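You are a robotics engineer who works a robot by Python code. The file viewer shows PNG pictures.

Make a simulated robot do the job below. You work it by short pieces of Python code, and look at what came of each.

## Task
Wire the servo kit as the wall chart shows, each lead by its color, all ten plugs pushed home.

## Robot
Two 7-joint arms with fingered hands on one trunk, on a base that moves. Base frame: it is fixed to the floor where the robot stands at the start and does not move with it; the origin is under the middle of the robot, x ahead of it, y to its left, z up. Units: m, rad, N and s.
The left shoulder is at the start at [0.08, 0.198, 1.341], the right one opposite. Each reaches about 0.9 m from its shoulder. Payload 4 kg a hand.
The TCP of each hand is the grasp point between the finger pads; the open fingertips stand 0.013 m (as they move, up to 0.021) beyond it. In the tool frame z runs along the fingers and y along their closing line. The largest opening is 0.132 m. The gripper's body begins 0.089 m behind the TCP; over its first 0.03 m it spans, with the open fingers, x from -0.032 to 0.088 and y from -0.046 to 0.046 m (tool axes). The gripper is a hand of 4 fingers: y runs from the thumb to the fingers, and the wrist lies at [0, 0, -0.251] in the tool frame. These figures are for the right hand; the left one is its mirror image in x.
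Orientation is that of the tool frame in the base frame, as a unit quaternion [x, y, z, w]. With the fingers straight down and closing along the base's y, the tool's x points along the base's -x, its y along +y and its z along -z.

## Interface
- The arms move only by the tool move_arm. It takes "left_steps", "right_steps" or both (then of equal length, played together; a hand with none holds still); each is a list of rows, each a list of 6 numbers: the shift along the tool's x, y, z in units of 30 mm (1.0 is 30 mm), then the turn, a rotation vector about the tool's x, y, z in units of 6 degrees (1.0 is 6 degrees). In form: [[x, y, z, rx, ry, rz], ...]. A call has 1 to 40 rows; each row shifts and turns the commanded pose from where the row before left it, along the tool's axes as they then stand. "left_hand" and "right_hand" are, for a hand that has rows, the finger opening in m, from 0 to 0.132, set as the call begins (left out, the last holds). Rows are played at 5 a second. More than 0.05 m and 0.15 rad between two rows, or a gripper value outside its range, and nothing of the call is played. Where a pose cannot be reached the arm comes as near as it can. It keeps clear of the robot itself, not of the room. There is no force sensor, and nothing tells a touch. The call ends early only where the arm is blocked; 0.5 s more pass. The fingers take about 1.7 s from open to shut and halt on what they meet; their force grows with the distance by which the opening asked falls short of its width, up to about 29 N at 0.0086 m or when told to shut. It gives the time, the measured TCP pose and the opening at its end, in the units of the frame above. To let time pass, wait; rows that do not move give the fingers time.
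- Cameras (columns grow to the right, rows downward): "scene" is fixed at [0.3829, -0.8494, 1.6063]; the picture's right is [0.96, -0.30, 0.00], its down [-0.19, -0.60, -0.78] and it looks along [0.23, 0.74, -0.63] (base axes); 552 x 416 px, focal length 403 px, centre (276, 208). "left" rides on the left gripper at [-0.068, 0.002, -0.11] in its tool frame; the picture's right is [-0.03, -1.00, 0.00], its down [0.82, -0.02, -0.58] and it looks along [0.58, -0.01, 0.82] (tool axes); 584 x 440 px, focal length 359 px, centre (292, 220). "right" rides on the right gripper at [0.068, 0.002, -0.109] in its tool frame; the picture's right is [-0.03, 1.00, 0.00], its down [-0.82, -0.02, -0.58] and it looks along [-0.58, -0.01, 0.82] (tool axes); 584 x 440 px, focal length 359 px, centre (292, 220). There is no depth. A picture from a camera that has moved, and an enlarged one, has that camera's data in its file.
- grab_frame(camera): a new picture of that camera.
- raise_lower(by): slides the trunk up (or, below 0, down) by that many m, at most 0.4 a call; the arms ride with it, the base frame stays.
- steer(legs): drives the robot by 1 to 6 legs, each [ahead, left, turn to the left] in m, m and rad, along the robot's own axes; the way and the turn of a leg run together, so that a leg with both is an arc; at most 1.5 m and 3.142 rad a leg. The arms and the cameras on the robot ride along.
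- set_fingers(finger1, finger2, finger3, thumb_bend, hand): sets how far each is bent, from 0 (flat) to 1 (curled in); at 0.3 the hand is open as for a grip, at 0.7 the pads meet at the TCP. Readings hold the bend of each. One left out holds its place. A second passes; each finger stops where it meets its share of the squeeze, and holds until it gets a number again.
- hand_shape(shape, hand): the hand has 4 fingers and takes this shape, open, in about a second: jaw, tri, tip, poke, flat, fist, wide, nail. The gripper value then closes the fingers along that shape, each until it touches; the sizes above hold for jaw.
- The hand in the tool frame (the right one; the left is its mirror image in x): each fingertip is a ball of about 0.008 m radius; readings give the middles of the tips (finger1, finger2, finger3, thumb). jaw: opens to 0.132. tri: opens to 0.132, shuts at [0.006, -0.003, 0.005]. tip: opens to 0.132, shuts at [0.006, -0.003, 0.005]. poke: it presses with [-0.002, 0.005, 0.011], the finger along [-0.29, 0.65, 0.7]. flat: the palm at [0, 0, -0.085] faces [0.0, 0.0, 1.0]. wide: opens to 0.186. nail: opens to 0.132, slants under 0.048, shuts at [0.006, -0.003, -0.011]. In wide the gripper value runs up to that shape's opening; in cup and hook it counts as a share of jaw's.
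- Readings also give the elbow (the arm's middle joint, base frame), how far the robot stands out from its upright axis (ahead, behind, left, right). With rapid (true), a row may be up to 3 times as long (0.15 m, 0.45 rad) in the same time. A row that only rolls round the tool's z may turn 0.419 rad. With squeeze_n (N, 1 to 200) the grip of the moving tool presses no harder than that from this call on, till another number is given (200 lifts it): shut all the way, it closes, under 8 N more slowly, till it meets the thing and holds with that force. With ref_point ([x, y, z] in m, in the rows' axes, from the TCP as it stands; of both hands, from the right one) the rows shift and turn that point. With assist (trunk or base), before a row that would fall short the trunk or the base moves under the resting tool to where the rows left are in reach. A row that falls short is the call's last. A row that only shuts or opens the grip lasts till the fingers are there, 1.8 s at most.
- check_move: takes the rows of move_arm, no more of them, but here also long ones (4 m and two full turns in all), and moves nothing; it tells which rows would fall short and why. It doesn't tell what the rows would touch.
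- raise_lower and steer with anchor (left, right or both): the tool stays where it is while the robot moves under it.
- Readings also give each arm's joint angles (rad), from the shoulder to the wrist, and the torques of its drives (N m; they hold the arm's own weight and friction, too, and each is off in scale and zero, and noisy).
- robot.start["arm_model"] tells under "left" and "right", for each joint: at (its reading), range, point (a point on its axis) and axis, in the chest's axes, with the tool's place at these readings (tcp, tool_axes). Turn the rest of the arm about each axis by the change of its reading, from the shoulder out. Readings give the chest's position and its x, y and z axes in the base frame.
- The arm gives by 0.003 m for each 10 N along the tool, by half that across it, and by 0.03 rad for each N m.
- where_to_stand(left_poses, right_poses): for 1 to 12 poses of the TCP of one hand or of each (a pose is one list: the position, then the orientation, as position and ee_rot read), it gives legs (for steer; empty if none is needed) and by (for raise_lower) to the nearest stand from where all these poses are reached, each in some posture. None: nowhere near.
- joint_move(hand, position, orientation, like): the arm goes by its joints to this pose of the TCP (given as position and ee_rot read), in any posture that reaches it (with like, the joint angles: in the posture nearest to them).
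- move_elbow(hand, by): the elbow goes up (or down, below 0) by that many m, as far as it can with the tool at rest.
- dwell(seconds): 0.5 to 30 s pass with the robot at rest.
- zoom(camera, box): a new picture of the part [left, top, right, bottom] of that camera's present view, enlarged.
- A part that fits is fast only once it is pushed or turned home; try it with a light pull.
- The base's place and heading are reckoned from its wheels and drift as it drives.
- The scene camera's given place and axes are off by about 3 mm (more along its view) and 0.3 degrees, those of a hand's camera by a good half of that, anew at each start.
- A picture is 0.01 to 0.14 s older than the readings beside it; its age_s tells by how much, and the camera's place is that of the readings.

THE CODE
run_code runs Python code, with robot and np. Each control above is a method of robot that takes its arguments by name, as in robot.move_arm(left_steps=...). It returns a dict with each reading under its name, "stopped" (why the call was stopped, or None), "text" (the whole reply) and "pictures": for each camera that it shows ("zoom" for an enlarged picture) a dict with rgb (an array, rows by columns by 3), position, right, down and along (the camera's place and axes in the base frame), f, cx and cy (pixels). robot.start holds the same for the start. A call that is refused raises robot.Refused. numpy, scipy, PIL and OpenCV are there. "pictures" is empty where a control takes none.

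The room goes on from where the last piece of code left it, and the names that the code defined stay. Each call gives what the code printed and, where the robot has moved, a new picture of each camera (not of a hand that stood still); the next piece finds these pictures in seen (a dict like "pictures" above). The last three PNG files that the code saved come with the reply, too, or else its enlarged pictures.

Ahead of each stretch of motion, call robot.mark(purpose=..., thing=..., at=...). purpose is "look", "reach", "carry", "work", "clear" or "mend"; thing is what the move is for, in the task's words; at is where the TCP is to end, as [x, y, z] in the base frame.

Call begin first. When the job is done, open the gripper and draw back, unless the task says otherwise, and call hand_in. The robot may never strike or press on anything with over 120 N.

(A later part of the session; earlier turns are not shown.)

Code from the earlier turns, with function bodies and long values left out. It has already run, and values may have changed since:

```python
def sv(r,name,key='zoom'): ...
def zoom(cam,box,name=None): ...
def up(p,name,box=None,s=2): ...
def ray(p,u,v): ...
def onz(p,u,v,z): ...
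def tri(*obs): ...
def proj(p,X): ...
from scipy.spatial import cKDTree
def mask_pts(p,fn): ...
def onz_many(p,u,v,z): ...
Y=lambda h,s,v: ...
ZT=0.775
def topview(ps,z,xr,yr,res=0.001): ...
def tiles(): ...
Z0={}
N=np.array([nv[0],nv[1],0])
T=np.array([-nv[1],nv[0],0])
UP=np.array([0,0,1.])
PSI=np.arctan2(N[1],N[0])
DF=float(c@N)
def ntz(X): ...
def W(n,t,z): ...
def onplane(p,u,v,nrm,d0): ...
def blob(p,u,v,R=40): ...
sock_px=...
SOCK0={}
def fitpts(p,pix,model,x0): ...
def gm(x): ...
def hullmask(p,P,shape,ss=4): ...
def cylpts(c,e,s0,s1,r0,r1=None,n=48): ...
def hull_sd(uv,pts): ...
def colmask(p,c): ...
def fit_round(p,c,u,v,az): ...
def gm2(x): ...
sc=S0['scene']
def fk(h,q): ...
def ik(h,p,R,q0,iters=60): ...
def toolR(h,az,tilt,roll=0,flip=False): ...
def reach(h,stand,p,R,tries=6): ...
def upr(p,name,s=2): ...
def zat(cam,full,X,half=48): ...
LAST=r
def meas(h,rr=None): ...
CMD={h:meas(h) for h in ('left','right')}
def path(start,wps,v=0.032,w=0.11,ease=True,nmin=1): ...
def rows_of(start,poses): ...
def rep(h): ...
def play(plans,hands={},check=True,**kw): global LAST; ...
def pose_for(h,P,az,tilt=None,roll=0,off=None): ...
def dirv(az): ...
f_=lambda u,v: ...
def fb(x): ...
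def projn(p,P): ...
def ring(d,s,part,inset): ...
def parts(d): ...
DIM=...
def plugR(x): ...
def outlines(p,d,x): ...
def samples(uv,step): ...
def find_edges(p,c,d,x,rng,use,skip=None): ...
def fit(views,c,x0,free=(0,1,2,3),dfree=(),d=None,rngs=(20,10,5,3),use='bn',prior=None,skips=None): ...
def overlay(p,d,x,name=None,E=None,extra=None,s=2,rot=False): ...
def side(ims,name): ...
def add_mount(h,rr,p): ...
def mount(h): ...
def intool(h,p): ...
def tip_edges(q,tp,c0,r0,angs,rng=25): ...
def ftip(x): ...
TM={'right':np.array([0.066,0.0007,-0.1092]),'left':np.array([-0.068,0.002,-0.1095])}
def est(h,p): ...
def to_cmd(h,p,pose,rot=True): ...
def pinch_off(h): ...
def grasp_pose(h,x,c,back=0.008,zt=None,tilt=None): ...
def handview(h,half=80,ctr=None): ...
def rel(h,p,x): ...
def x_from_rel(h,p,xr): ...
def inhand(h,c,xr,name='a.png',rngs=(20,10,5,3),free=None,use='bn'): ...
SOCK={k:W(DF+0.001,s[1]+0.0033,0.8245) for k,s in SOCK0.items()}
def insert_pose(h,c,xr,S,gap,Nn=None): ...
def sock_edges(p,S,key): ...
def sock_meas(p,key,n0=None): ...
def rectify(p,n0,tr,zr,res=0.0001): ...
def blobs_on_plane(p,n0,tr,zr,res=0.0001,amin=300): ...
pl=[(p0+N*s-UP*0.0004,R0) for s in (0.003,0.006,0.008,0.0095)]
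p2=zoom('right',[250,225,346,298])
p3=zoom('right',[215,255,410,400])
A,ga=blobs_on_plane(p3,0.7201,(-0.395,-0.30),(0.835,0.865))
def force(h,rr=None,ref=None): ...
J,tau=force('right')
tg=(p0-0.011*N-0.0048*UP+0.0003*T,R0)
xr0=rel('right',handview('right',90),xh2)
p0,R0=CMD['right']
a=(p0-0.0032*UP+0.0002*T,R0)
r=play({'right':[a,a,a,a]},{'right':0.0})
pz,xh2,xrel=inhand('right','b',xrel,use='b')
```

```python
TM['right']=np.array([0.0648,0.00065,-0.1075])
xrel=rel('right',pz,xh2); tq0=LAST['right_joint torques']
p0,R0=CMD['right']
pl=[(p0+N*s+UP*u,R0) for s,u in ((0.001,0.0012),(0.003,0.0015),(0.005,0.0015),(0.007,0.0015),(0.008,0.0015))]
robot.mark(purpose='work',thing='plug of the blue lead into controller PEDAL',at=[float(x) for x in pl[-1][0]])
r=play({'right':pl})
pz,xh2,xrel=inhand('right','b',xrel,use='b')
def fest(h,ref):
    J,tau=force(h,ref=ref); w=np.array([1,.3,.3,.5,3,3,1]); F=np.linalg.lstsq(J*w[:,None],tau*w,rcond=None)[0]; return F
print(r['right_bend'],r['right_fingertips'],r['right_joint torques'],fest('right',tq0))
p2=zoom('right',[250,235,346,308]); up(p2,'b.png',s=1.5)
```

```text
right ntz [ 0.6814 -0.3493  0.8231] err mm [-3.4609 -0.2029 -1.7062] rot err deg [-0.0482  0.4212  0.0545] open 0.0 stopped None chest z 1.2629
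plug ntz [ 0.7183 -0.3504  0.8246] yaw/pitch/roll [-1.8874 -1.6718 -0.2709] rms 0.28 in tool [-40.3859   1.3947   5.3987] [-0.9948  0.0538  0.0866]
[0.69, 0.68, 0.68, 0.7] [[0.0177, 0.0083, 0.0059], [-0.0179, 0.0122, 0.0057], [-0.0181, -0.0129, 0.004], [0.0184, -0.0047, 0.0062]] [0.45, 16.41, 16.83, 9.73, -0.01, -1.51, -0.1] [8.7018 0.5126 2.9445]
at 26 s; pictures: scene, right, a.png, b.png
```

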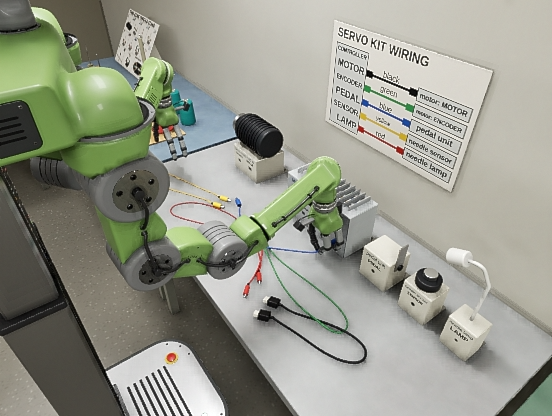

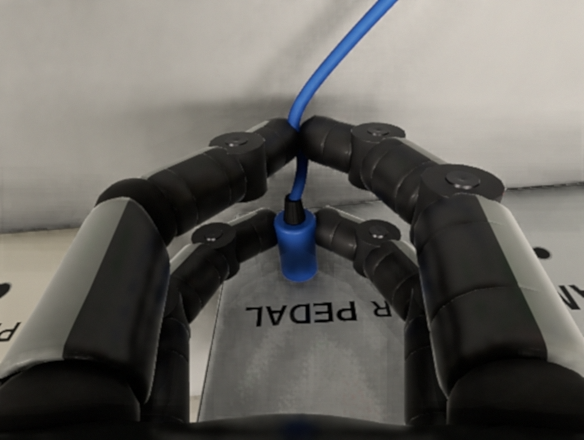

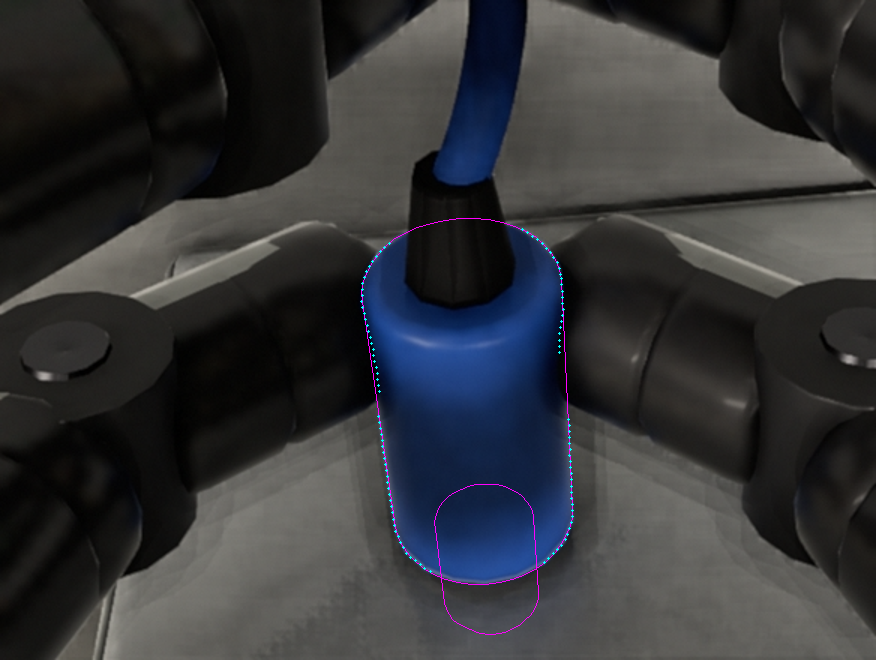

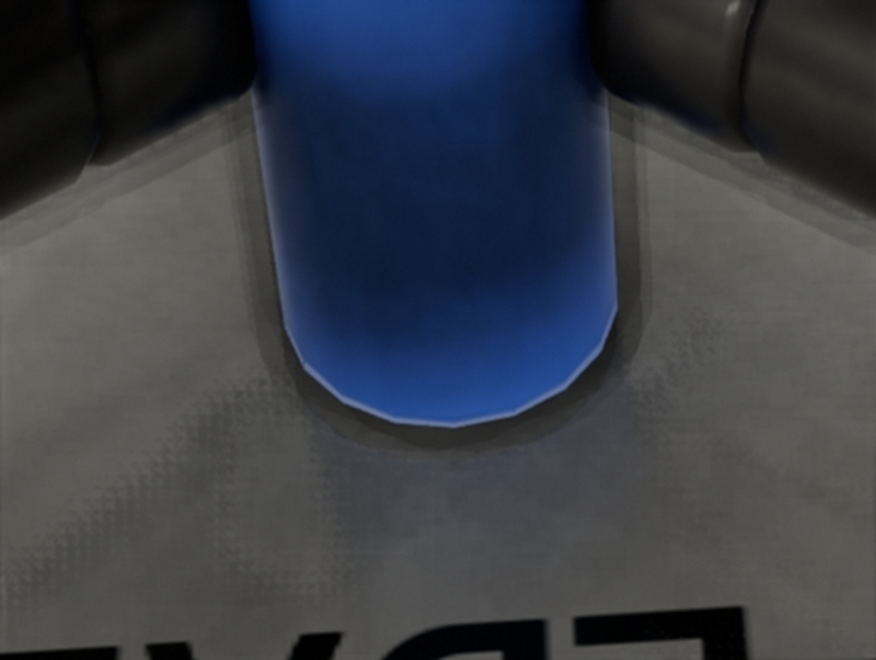

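```python
def letters(p,n0,S):
    s=ntz(S); A,_=blobs_on_plane(p,n0,(s[1]-0.045,s[1]+0.045),(s[2]+0.0125,s[2]+0.0305),amin=600)
    return A[:,:2] if len(A) else np.zeros((0,2))
def match(A,Bref,tol=0.0025):
    best=None
    for a in A:
        for b in Bref:
            sh=a-b
            if np.linalg.norm(sh)>0.0042: continue
            dd,i=cKDTree(A).query(Bref+sh); ok=dd<0.0009; sc_=ok.sum()-dd[ok].sum()*300
            if best is None or sc_>best[0]: best=(sc_,ok,i)
    _,ok,i=best; return A[i[ok]],Bref[ok]
REF={}
def register(p,key,fixscale=False):
    """socket centre (on the panel plane) in this picture's frame, from the lettering"""
    S=SOCK[key]; s=ntz(S); A=letters(p,s[0],S); a,b=match(A,REF[key]+s[1:]); b=b-s[1:]
    o=ntz(p['position']); am,bm=a.mean(0),b.mean(0)
    k=((a-am)*(b-bm)).sum()/((a-am)**2).sum() if len(a)>2 and not fixscale else 1
    n=o[0]+(s[0]-o[0])*k; c=o[1:]+(am-o[1:])*k-bm
    return W(n,*c),len(a),np.abs((a-am)*k-(b-bm)).max()*1000
# reference lettering of cPED from the picture taken before insertion (true scale)
REF['cPED']=np.array([[-0.3675,0.8453],[-0.3601,0.846],[-0.3504,0.8464],[-0.3412,0.8465],[-0.3325,0.8473],[-0.3196,0.8468]])
o=np.array([-0.3412,0.9329]); REF['cPED']=o+(REF['cPED']-o)*1.0095-np.array([-0.3509,0.8241])
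SOCK['cPED']=W(0.7201,-0.3509,0.8241)
def seat(h,c,key,x0,name='a.png',use='b'):
    pl_=zoom(h,[200,225,400,376]); S,nl,e=register(pl_,key)
    p=handview(h,90)
    def prior(x):
        ax=plugR(x)[:,0]; Q=x[:3]+ax*((S-x[:3])@N+0.004)/(ax@N); d=ntz(Q-S); return np.array([d[1],d[2]])/0.00002
    x,_=fit([p],c,x0,free=(0,1,2,3,4) if 'R' in DIM[c] else (0,1,2,3,4,5),use=use,rngs=(20,10,5,3))
    free_gap=ntz(S-x[:3])*1000
    # slide along the line of sight until the axis meets the socket's height
    o=np.array(p['position']); ax=plugR(x)[:,0]; zt=S[2]-ax[2]*0.004; k=(zt-o[2])/(x[2]-o[2]); gap=(S-(o+(x[:3]-o)*k))@N*1000
    overlay(p,DIM[c],x,name,fit.E[0],s=1.5)
    print(f'socket {ntz(S)} letters {nl} err {e:.2f}; socket-plug mm {free_gap}; gap on axis {gap:.2f} mm; yaw/pitch/roll',np.degrees([x[3]-PSI,x[4],x[5]]))
    return p,x,rel(h,p,x)
pz,xh2,xrel=seat('right','b','cPED',xh2)
```

```text
socket [ 0.721  -0.3508  0.8234] letters 6 err 0.11; socket-plug mm [ 2.6172 -0.4207 -1.19  ]; gap on axis 1.08 mm; yaw/pitch/roll [-1.8859 -1.7716 -0.2709]
at 26 s; pictures: a.png
```

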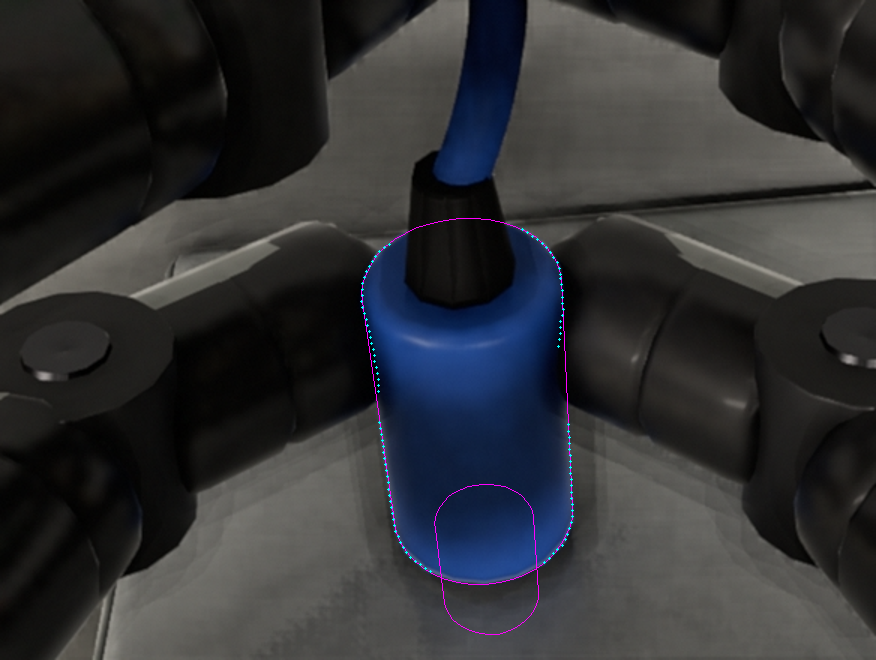

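```python
p0,R0=CMD['right']
pl=[(p0+N*s+UP*u+T*0.0,R0) for s,u in ((0.0013,-0.0004),(0.0025,-0.0007))]
r=play({'right':pl})
pz,xh2,xrel=seat('right','b','cPED',xh2)
print(r['right_bend'],r['right_fingertips'],r['right_joint torques'],fest('right',tq0),xrel[0])
```

```text
right ntz [ 0.6833 -0.3492  0.8233] err mm [-4.032  -0.1047 -0.8062] rot err deg [0.0639 0.3984 0.0613] open 0.0 stopped None chest z 1.2629
socket [ 0.7194 -0.3503  0.8237] letters 5 err 0.06; socket-plug mm [ 1.0904 -0.2854 -1.0805]; gap on axis -0.36 mm; yaw/pitch/roll [-1.2856 -2.2139 -0.2709]
[0.69, 0.68, 0.68, 0.7] [[0.0177, 0.0083, 0.0059], [-0.0179, 0.0122, 0.0057], [-0.0181, -0.0129, 0.004], [0.0181, -0.0054, 0.0064]] [-0.01, 17.28, 16.49, 9.46, 0.04, -1.99, -0.05] [12.6655  1.0441  0.3599] [-0.0403  0.0016  0.005 ]
at 26 s; pictures: scene, a.png
```

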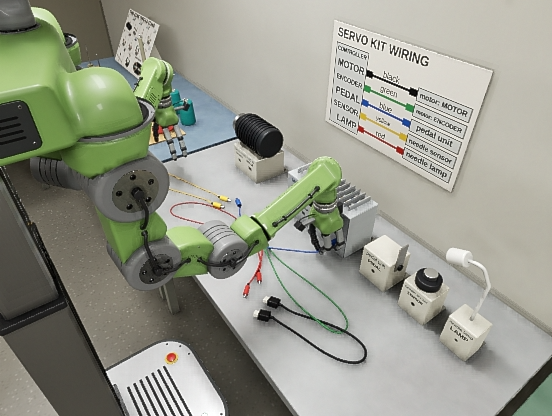

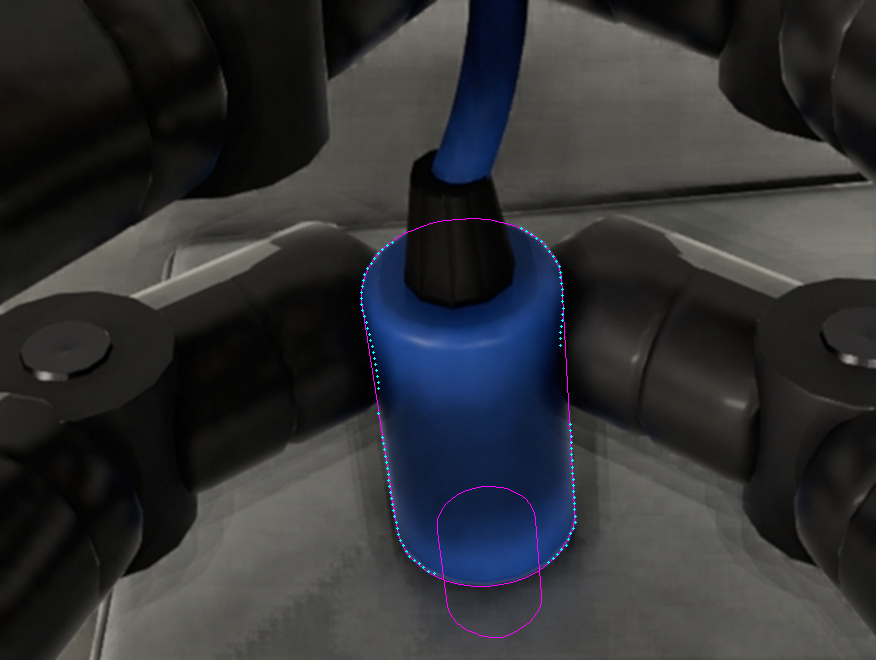

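```python
p0,R0=CMD['right']
r=play({'right':[(p0+N*0.0013,R0)]})
pz,xh2,xrel=seat('right','b','cPED',xh2)
print(r['right_joint torques'],fest('right',tq0),xrel[0])
```

```text
right ntz [ 0.6836 -0.3492  0.8231] err mm [-5.1107 -0.0727 -1.0062] rot err deg [0.0639 0.3984 0.0613] open 0.0 stopped None chest z 1.2617
socket [ 0.72   -0.3504  0.8235] letters 6 err 0.36; socket-plug mm [ 1.6453 -0.3706 -1.3974]; gap on axis -0.20 mm; yaw/pitch/roll [-1.2046 -2.5245 -0.2709]
[0.84, 18.17, 17.16, 10.0, 0.0, -2.42, -0.04] [14.8274  0.5186  0.4632] [-0.0401  0.0015  0.0048]
at 26 s; pictures: scene, a.png
```

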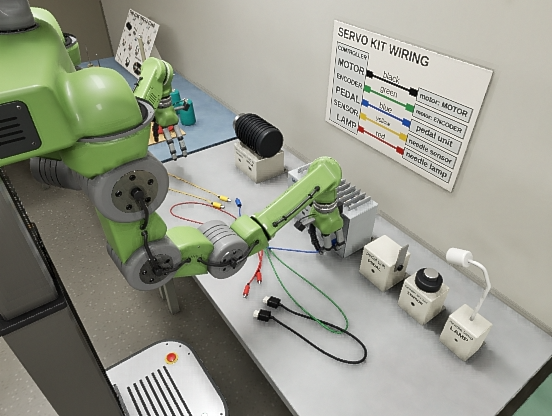

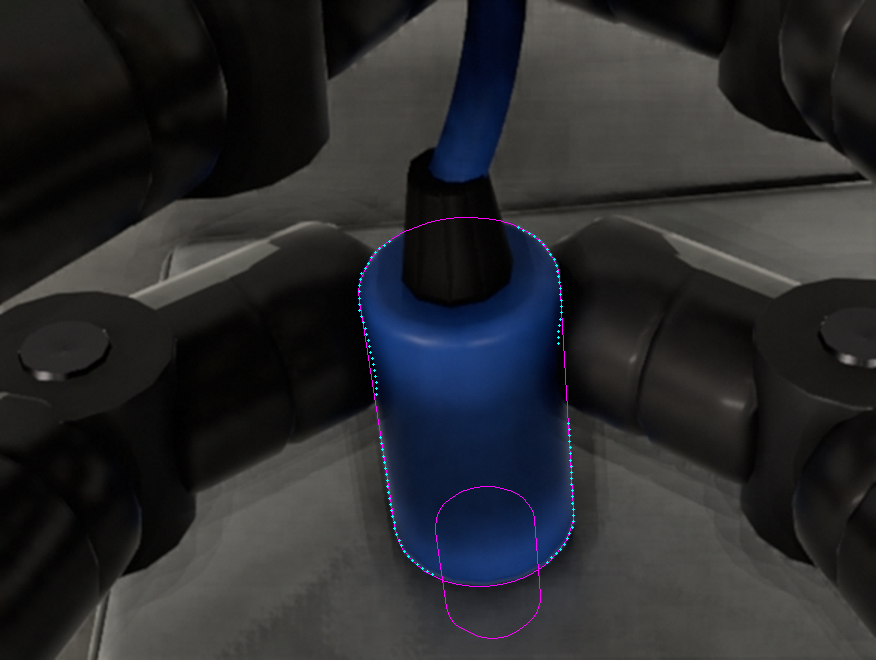

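```python
p0,R0=CMD['right']
robot.mark(purpose='work',thing='light pull on the blue plug in controller PEDAL',at=[float(x) for x in p0-0.006*N])
r=play({'right':[(p0-N*0.003,R0),(p0-N*0.006,R0)]})
pz,xh2,xrel=seat('right','b','cPED',xh2)
print(r['right_joint torques'],fest('right',tq0),xrel[0])
```

```text
right ntz [ 0.683  -0.3491  0.8233] err mm [ 0.2883  0.0211 -0.8062] rot err deg [-0.11    0.0835 -0.0616] open 0.0 stopped None chest z 1.2629
socket [ 0.7212 -0.3513  0.8243] letters 6 err 0.24; socket-plug mm [ 1.3357 -0.3331 -1.2394]; gap on axis -0.34 mm; yaw/pitch/roll [-1.2904 -2.4573 -0.2709]
[-0.68, 14.16, 15.24, 8.51, 0.3, -0.5, -0.07] [3.6183 1.8045 2.5277] [-0.0407  0.0015  0.0052]
at 27 s; pictures: scene, a.png
```

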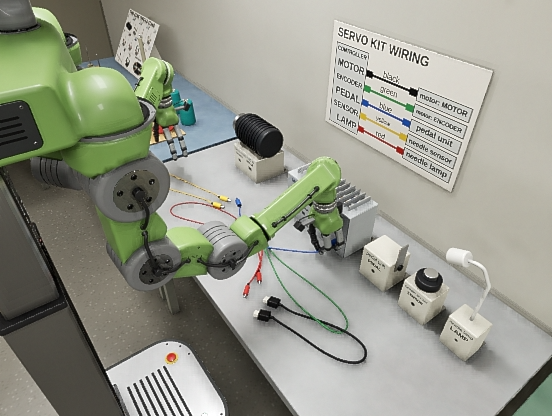

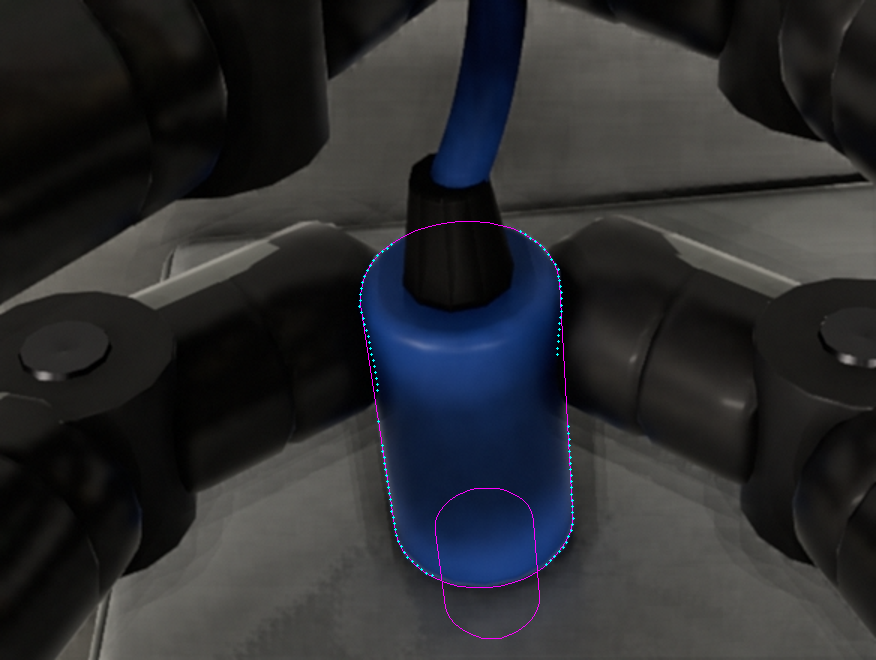

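```python
p0,R0=CMD['right']
r=play({'right':[(p0-N*0.0033-0.0005*UP,R0)]})
pz,xh2,xrel=seat('right','b','cPED',xh2)
print(r['right_joint torques'],fest('right',tq0),xrel[0])
p=zoom('scene',[150,175,300,315]); up(p,'b.png')
```

```text
right ntz [ 0.6809 -0.3488  0.8251] err mm [1.564  0.2706 1.4938] rot err deg [-0.1395 -0.0272  0.0512] open 0.0 stopped None chest z 1.2629
socket [ 0.7207 -0.3498  0.8261] letters 6 err 0.20; socket-plug mm [ 1.1993 -0.3413 -1.2706]; gap on axis -0.41 mm; yaw/pitch/roll [-1.5894 -1.129  -0.2709]
[-0.56, 9.76, 12.33, 6.66, 0.31, 0.9, -0.03] [-5.3087  1.3441  1.7242] [-0.0413  0.0015  0.006 ]
at 28 s; pictures: scene, a.png, b.png
```

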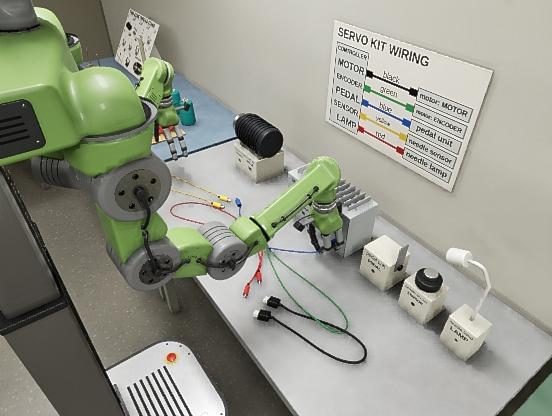

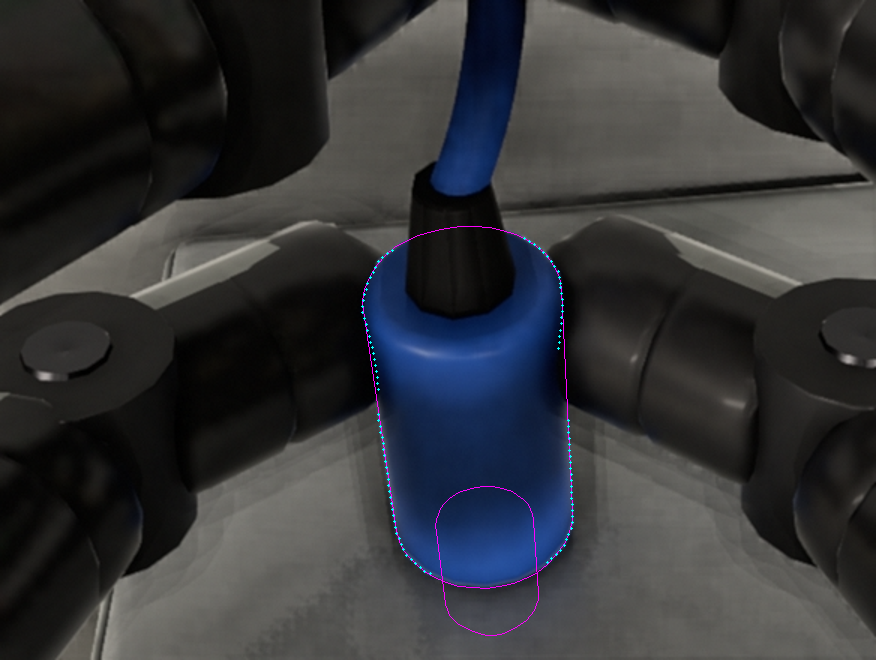

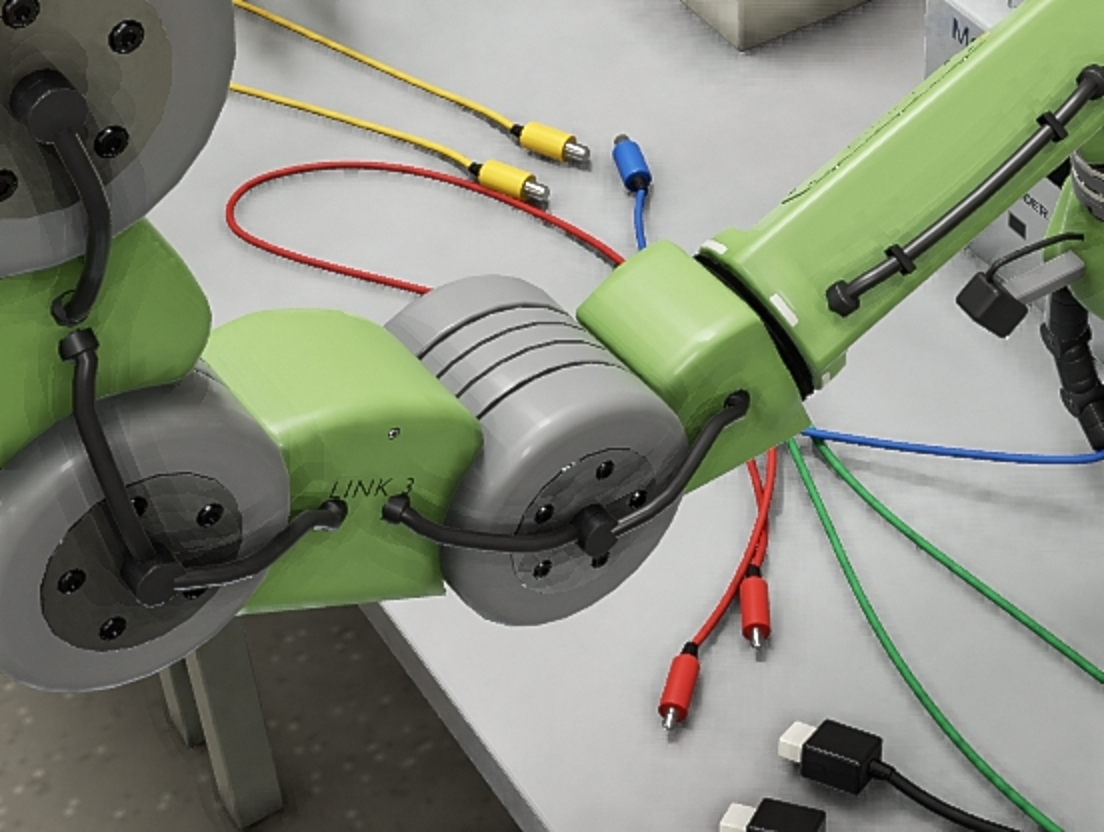

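```python
OFF=W(0.002,0.0025,0.0058)
def scene_plug(c,u,v,az_deg,name='a.png',roll=0,half=22,free=(0,1,3),zc=None,use='bn'):
    p=zoom('scene',[int(u-half),int(v-half*.75),int(u+half),int(v+half*.75)]); d=DIM[c]
    zc=zc or (d['R'] if 'R' in d else (d['h'] if abs(roll)<1 else d['w'])/2)
    az=PSI+np.radians(az_deg); X=onz(sc,u,v,ZT+zc)+dirv(az)*d['L']/2
    x,_=fit([p],c,np.r_[X,az,0,roll],free=free,rngs=(25,15,8,4),use=use)
    overlay(p,d,x,name,fit.E[0],s=1.3); print(c,ntz(x[:3]),np.degrees([x[3]-PSI,x[4],x[5]]),fit.rms); x=x.copy(); x[:3]+=OFF; return x
pp=p
def zs2s(p,u,v,s=2): return proj(sc,onz(p,u/s,v/s,ZT))
u,v=zs2s(pp,630,163); print(u,v,np.degrees(np.arctan2(*ntz(onz(pp,621/2,137/2,ZT)-onz(pp,640/2,187/2,ZT))[1::-1])))
xb1=scene_plug('b',u,v,75)
```

```text
238.1493993543144 202.4340459736824 71.53251029136595
b [0.6081 0.0099 0.7828] [72.4431  0.      0.    ] 0.16410549950099806
at 28 s; pictures: a.png
```

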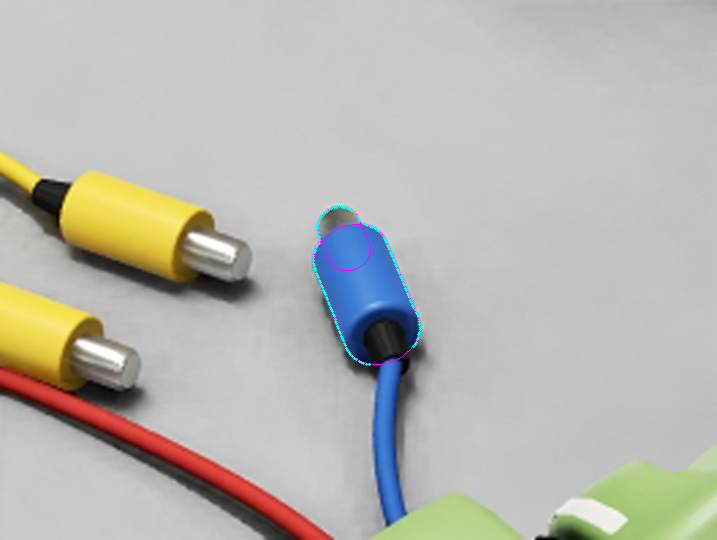

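```python
DIM['b']=dict(R=.00786,L=.0283,r=.00437,ln=.01175)
TILT=np.radians(2); ZTT=0.7805
def grasp_pose(h,x,c,back=0.0075,zt=None,tilt=None,press=0.0005):
    tilt=TILT if tilt is None else tilt
    P=x[:3]-plugR(x)[:,0]*(DIM[c]['L']-back); P[2]=(ZTT if zt is None else zt)+0.008-press+0.036*np.sin(tilt)
    return pose_for(h,P,x[3],tilt)
p0,R0=CMD['right']
g=grasp_pose('right',xb1,'b'); pre=(g[0]+0.04*UP,g[1])
rel_rows=[(p0+0.001*N,R0),(p0+0.001*N+0.002*UP,R0)]
CMDs=CMD['right']
pl=rel_rows+path(rel_rows[-1],[(p0+0.035*UP-0.012*N,R0),(W(0.615,-0.25,0.885),toolR('right',PSI+np.radians(25),TILT)),(W(0.595,-0.08,0.86),pre[1]),pre],v=0.03)
c=play({'right':pl},check='only')
if 'every row' in c['text']:
    robot.mark(purpose='reach',thing='second plug of the blue lead',at=[float(x) for x in pre[0]])
    r=play({'right':pl},{'right':0.027})
    print(r['right_joint angles'])
    def look_plug(h,c,x,name='a.png',free=(0,1,2,3),half=70,rngs=(30,20,10,5,3),use='bn'):
        f=robot.grab_frame(camera=h)['pictures'][h]; p=zat(h,f,x[:3]-plugR(x)[:,0]*0.012,half)
        x,_=fit([p],c,x,free=free,rngs=rngs,use=use); overlay(p,DIM[c],x,name,fit.E[0],s=1.5)
        print('plug',ntz(x[:3]),np.degrees([x[3]-PSI,x[4],x[5]]),'rms %.2f'%fit.rms,'in tool',rel(h,p,x)[0]*1000); return p,x
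    pz,xb=look_plug('right','b',xb1)
```

```text
20 every row is in reach
right fingertips at the last pose, as now bent (base frame): [[0.567, 0.147, 0.828], [0.563, 0.182, 0.83], [0.587, 0.183, 0.831], [0.581, 0.147, 0.829]]
right ntz [ 0.5956 -0.025   0.8336] err mm [-2.7712 -0.2482 -0.0251] rot err deg [-0.1081  0.1083 -0.1286] open 0.0277 stopped None chest z 1.2618
[-0.71, 0.288, 0.812, 0.681, 2.395, 2.182, 0.267]
plug [0.6093 0.0076 0.7876] [72.6196  0.      0.    ] rms 0.30 in tool [-36.6199  -4.8447  50.1065]
at 32 s; pictures: scene, right, a.png
```

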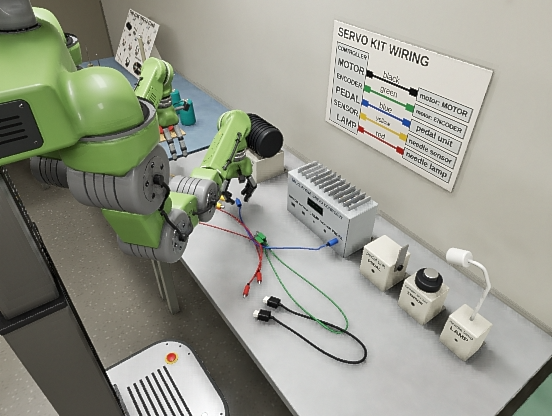

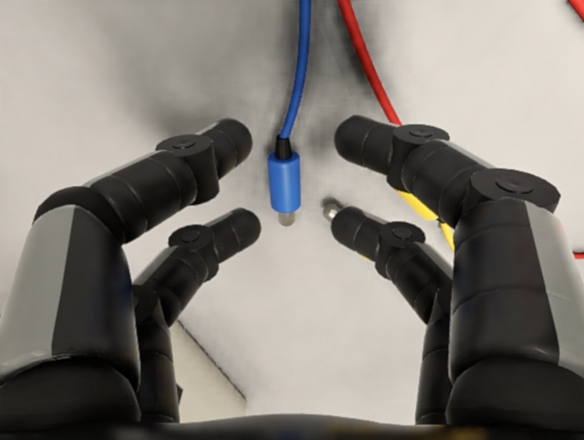

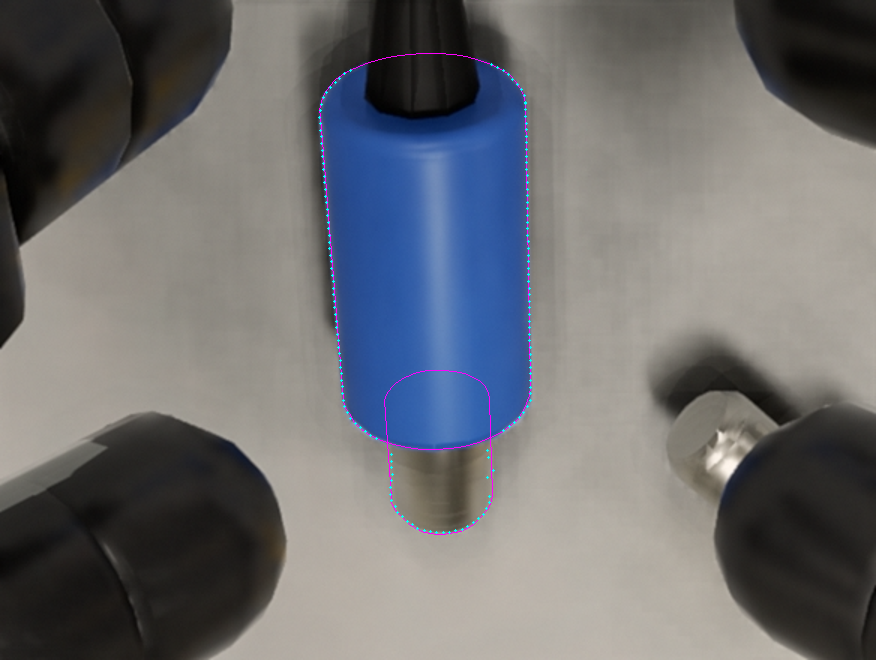

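```python
def descend(h,c,p,x,open_=None,zc=None,back=0.0075,press=0.0005,tilt=None,close=True,shut=0.0):
    d=DIM[c]; zc=zc or (d['R']+.0001 if 'R' in d else d['h']/2)
    g=to_cmd(h,p,grasp_pose(h,x,c,back=back,zt=x[2]-zc,press=press,tilt=tilt),rot=False)
    pl=path(CMD[h],[(g[0]+0.02*UP,g[1]),g],v=0.013,w=0.05)
    r=play({h:pl},{} if open_ is None else {h:open_}); tq=r[h+'_joint torques']
    if close: r=play({h:[g]*5},{h:shut})
    return g
robot.mark(purpose='reach',thing='second plug of the blue lead',at=[float(x) for x in grasp_pose('right',xb,'b')[0]])
g=descend('right','b',pz,xb,close=False)
print(LAST['right_joint torques'])
pz,xb,xrel=inhand('right','b',rel('right',handview('right'),xb),free=(0,1,2,3))
```

```text
right ntz [ 0.6027 -0.0268  0.7955] err mm [-0.3347  0.0125  5.471 ] rot err deg [-0.158  -0.0461 -0.308 ] open 0.0283 stopped None chest z 1.2619
[-0.16, 12.07, 9.81, 4.67, 0.24, -0.08, -0.07]
plug ntz [0.6113 0.0082 0.7868] yaw/pitch/roll [72.56  0.    0.  ] rms 0.29 in tool [-37.2789   1.6025  10.9819] [-0.9993  0.006   0.0357]
at 33 s; pictures: scene, right, a.png
```

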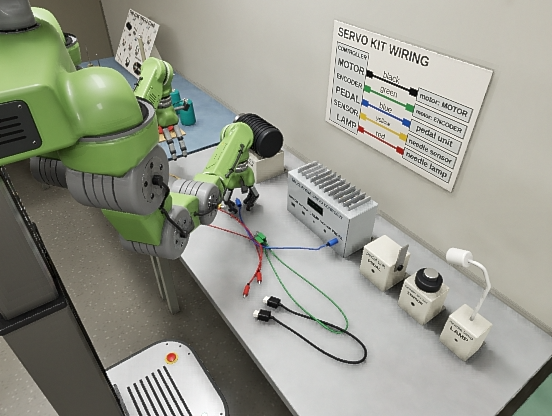

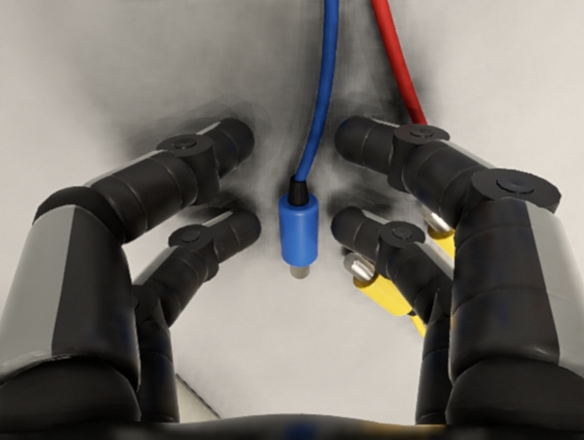

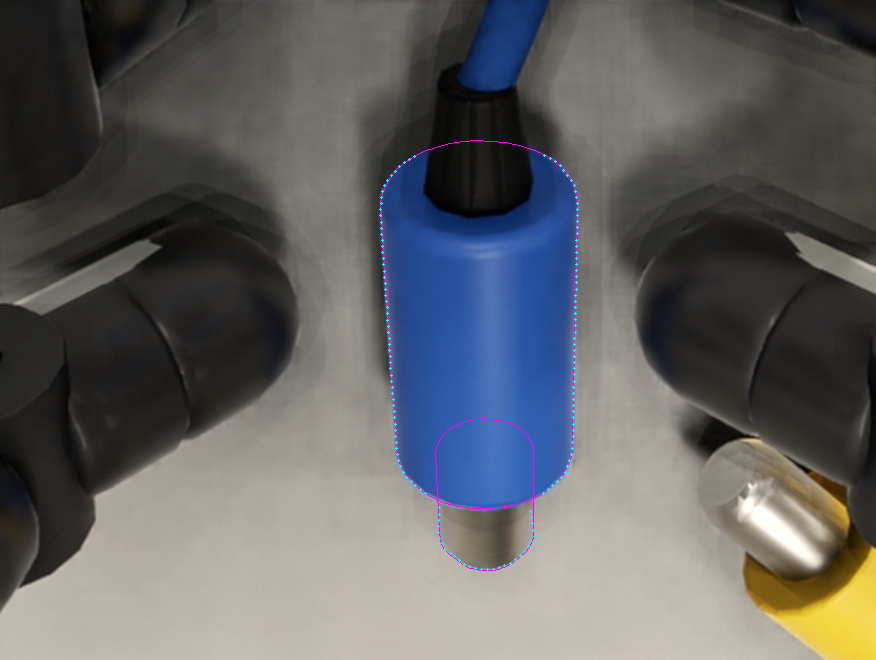

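```python
TM['right']=np.array([0.066,0.0007,-0.1095]); TILT=0.0
p0,R0=CMD['right']
R1=toolR('right',xb[3],0.0)
a=(p0+0.0032*UP+R0[:,1]*0.0012-R0[:,0]*(-0.001),R1)
r=play({'right':[a]*4},{'right':0.006})
print(r['right_fingertips'],r['right_joint torques'])
pz,xb,xrel=inhand('right','b',xrel)
```

```text
right ntz [ 0.6024 -0.0272  0.7931] err mm [ 0.8882  0.2596 -0.0941] rot err deg [ 0.0522 -0.102  -0.4088] open 0.013 stopped None chest z 1.2614
[[0.018, 0.005, 0.0012], [-0.0189, 0.0129, 0.0027], [-0.0181, -0.0117, 0.0038], [0.0185, -0.006, 0.002]] [0.44, 14.71, 13.66, 7.35, 0.03, 0.04, -0.09]
plug ntz [0.6092 0.0061 0.7827] yaw/pitch/roll [74.5959 13.3503  0.1534] rms 0.94 in tool [-37.3364   1.0077  11.2798] [-0.9712  0.0405  0.2347]
at 35 s; pictures: scene, right, a.png
```

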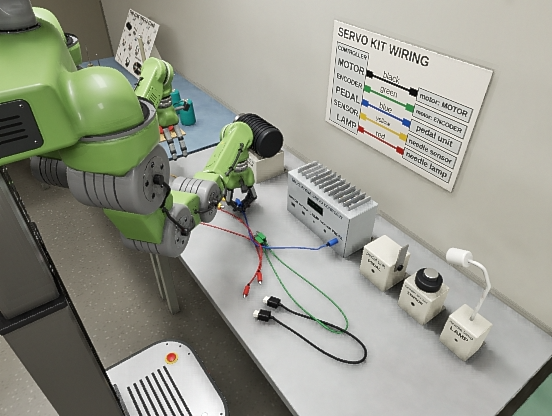

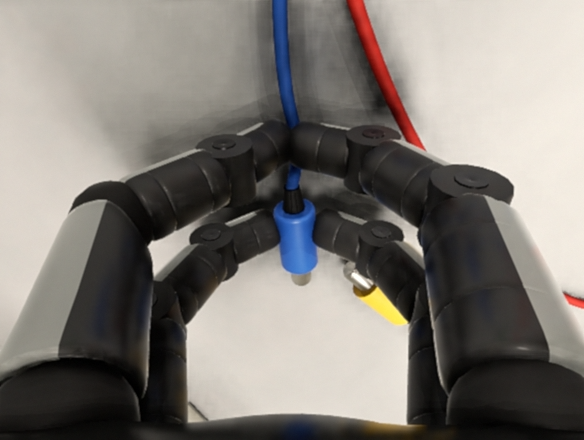

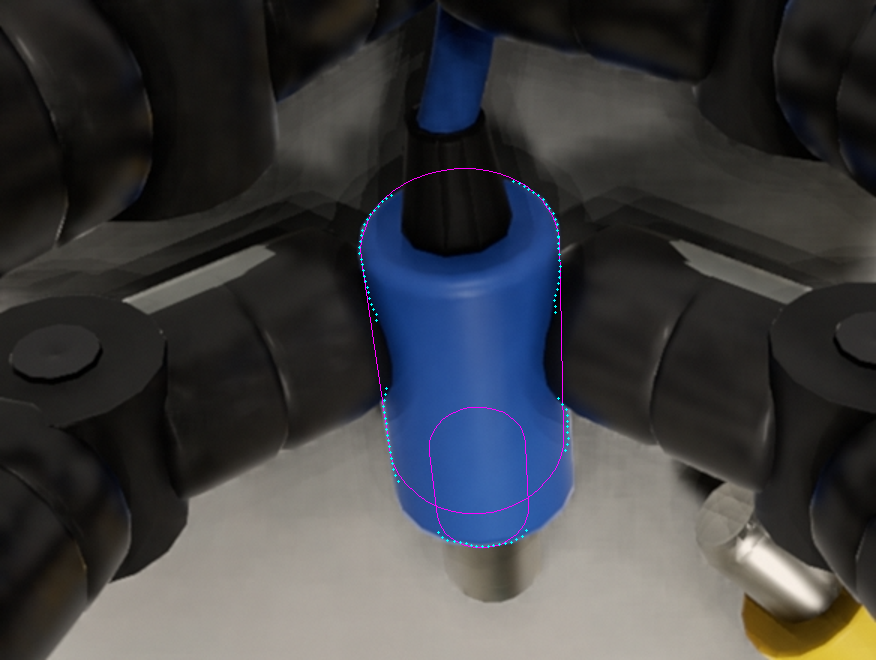

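```python
def inhand(h,c,xr,name='a.png',free=None,use='bn',x0=None):
    p=handview(h,90); x=x_from_rel(h,p,xr) if x0 is None else x0
    free=free or ((0,1,2,3,4) if 'R' in DIM[c] else (0,1,2,3,4,5))
    x,_=fit([p],c,x,free=(0,1,3),rngs=(40,25),use='b' if c!='k' else 'n')
    x,_=fit([p],c,x,free=(0,1,2,3),rngs=(15,8),use='b' if c!='k' else 'bn')
    x,_=fit([p],c,x,free=free,rngs=(8,5,3),use=use)
    xr=rel(h,p,x); overlay(p,DIM[c],x,name,fit.E[0],s=1.5)
    print('plug ntz',ntz(x[:3]),'yaw/pitch/roll',np.degrees([x[3]-PSI,x[4],x[5]]),'rms %.2f'%fit.rms,'in tool',xr[0]*1000,xr[1][:,0])
    return p,x,xr
x0=np.r_[W(0.6113,0.0082,0.7868),PSI+np.radians(73),0,0]
pz,xb,xrel=inhand('right','b',None,x0=x0)
```

```text
plug ntz [0.6087 0.0065 0.7877] yaw/pitch/roll [75.9478  2.2257  0.    ] rms 0.33 in tool [-37.6137   1.6024   6.3143] [-0.997   0.0648  0.0427]
at 35 s; pictures: a.png
```

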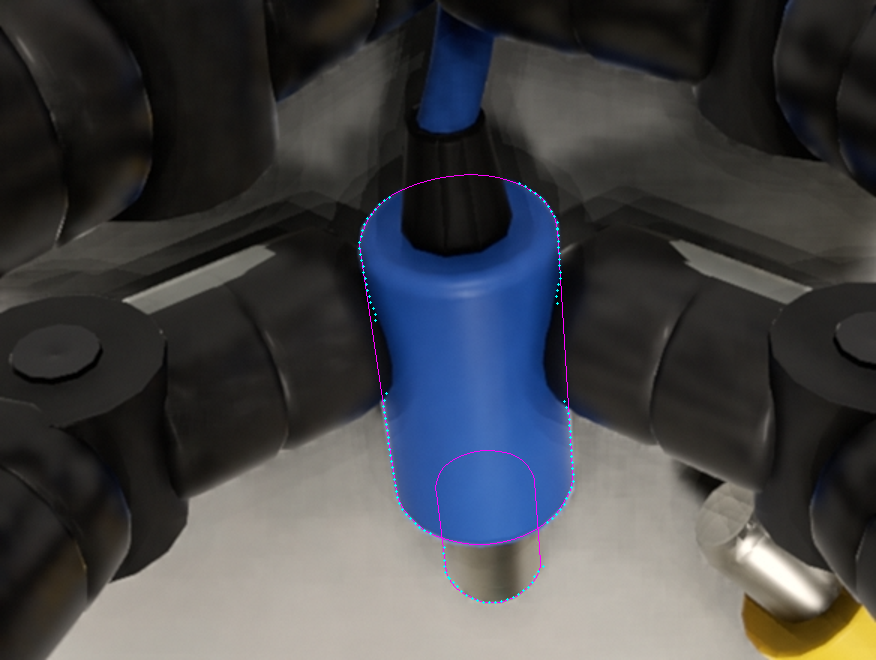

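```python
for k in SOCK:
    if k!='cPED': SOCK[k]=W(0.7203,-0.3507+(SOCK0[k][1]+0.3516)/1.004,0.8242)
p0,R0=CMD['right']
ip=insert_pose('right','b',xrel,SOCK['PED'],0.0117+0.013); ip=(ip[0]+0.001*N,ip[1])
pl=path(CMD['right'],[(p0+0.025*UP,R0),(W(0.60,-0.10,0.875),toolR('right',PSI+np.radians(55),TILT)),(W(0.595,-0.30,0.89),toolR('right',PSI+np.radians(15),TILT)),(W(0.61,-0.45,0.86),ip[1]),ip],v=0.026)
c=play({'right':pl},check='only')
if 'every row' in c['text']:
    robot.mark(purpose='carry',thing='second plug of the blue lead',at=[float(x) for x in ip[0]])
    r=play({'right':pl})
    pz,xb,xrel=inhand('right','b',xrel)
    print(r['right_fingertips'],r['right_joint torques'])
```

```text
24 every row is in reach
right fingertips at the last pose, as now bent (base frame): [[0.76, -0.258, 0.828], [0.793, -0.241, 0.828], [0.799, -0.265, 0.827], [0.762, -0.27, 0.827]]
right ntz [ 0.6577 -0.4903  0.8286] err mm [-1.0657 -0.4906 -0.2985] rot err deg [ 0.1441 -0.0025  0.218 ] open 0.0066 stopped None chest z 1.2618
plug ntz [ 0.6917 -0.4915  0.8227] yaw/pitch/roll [-0.2815 -4.4792 -0.0074] rms 0.28 in tool [-37.3977   1.0642   9.2577] [-0.9977  0.0598 -0.0319]
[[0.0184, 0.0116, 0.0045], [-0.0183, 0.013, 0.0065], [-0.0181, -0.0135, 0.0059], [0.0197, -0.0108, 0.005]] [0.52, 11.88, 13.19, 7.24, 0.12, -0.12, -0.01]
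at 40 s; pictures: scene, right, a.png
```

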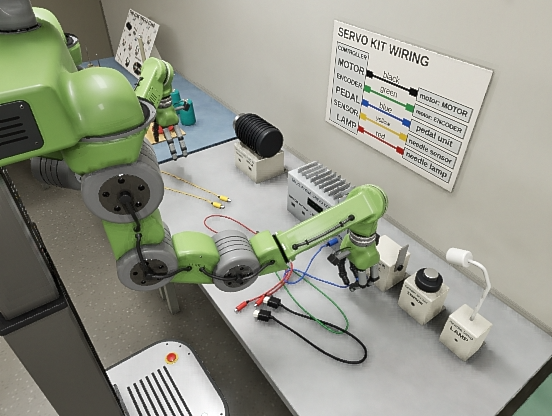

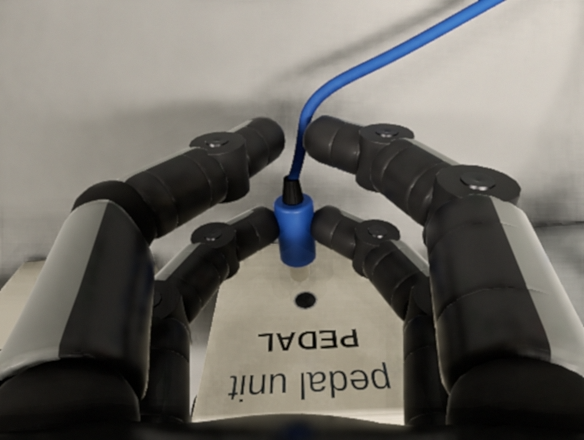

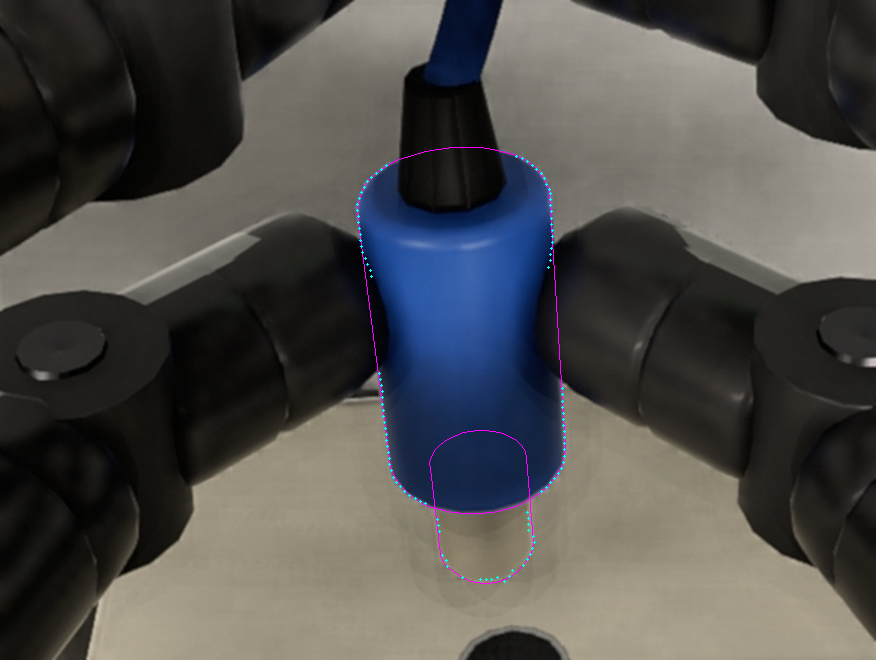

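```python
SREF={}
for k,(z,u,v) in sock_px.items():
    S=W(*SOCK0[k]); A=letters(Z0[z],DF,S); SREF[k]=(A-SOCK0[k][1:])/1.005; 
print({k:len(v) for k,v in SREF.items()})
def socket(h,key):
    f=robot.grab_frame(camera=h)['pictures'][h]
    pl_=zat(h,f,SOCK[key]+0.014*UP,100); ps_=zat(h,f,SOCK[key],48)
    c,sz,o=sock_meas(ps_,key); SOCK[key]=W(*c)
    A=letters(pl_,c[0],SOCK[key]); a,b=match(A,SREF[key]+c[1:]); am,bm=a.mean(0),b.mean(0)
    k=((a-am)*(b-bm)).sum()/((a-am)**2).sum()
    nom={'MOT':(17.1,10.0),'ENC':(13.05,9.0),'LAM':(6.56,6.44)}.get(key[-3:],(10.06,9.92)); k2=np.sqrt(nom[0]*nom[1]/(sz[0]*sz[1]))
    n=o[0]+(c[0]-o[0])*k
    c2,sz2,_=sock_meas(ps_,key,n-0.0004); SOCK[key]=W(n,c2[1],c2[2])
    REF[key]=o[1:]+(A-o[1:])*k-c2[1:]
    print(key,'socket',ntz(SOCK[key]),'size',sz2,'letters',len(a),'of',len(A),'k %.4f k_disc %.4f'%(k,k2),'res',np.abs((a-am)*k-(b-bm)).max()*1000)
    return SOCK[key]
S=socket('right','PED')
tip=xb[:3]+plugR(xb)[:,0]*0.0117; print(ntz(S-tip)*1000)
```

```text
{'mENC': 8, 'mMOT': 6, 'cMOT': 7, 'cENC': 9, 'cLAM': 3, 'cSEN': 8, 'cPED': 7, 'PED': 5, 'SEN': 6, 'LAM': 4}
PED socket [ 0.7193 -0.4902  0.8242] size [10.0846  9.9602] letters 5 of 5 k 0.9928 k_disc 0.9867 res 0.0564240891431038
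[15.9184  1.4033  0.6607]
at 41 s; pictures: 161_zoom.png, 162_zoom.png
```

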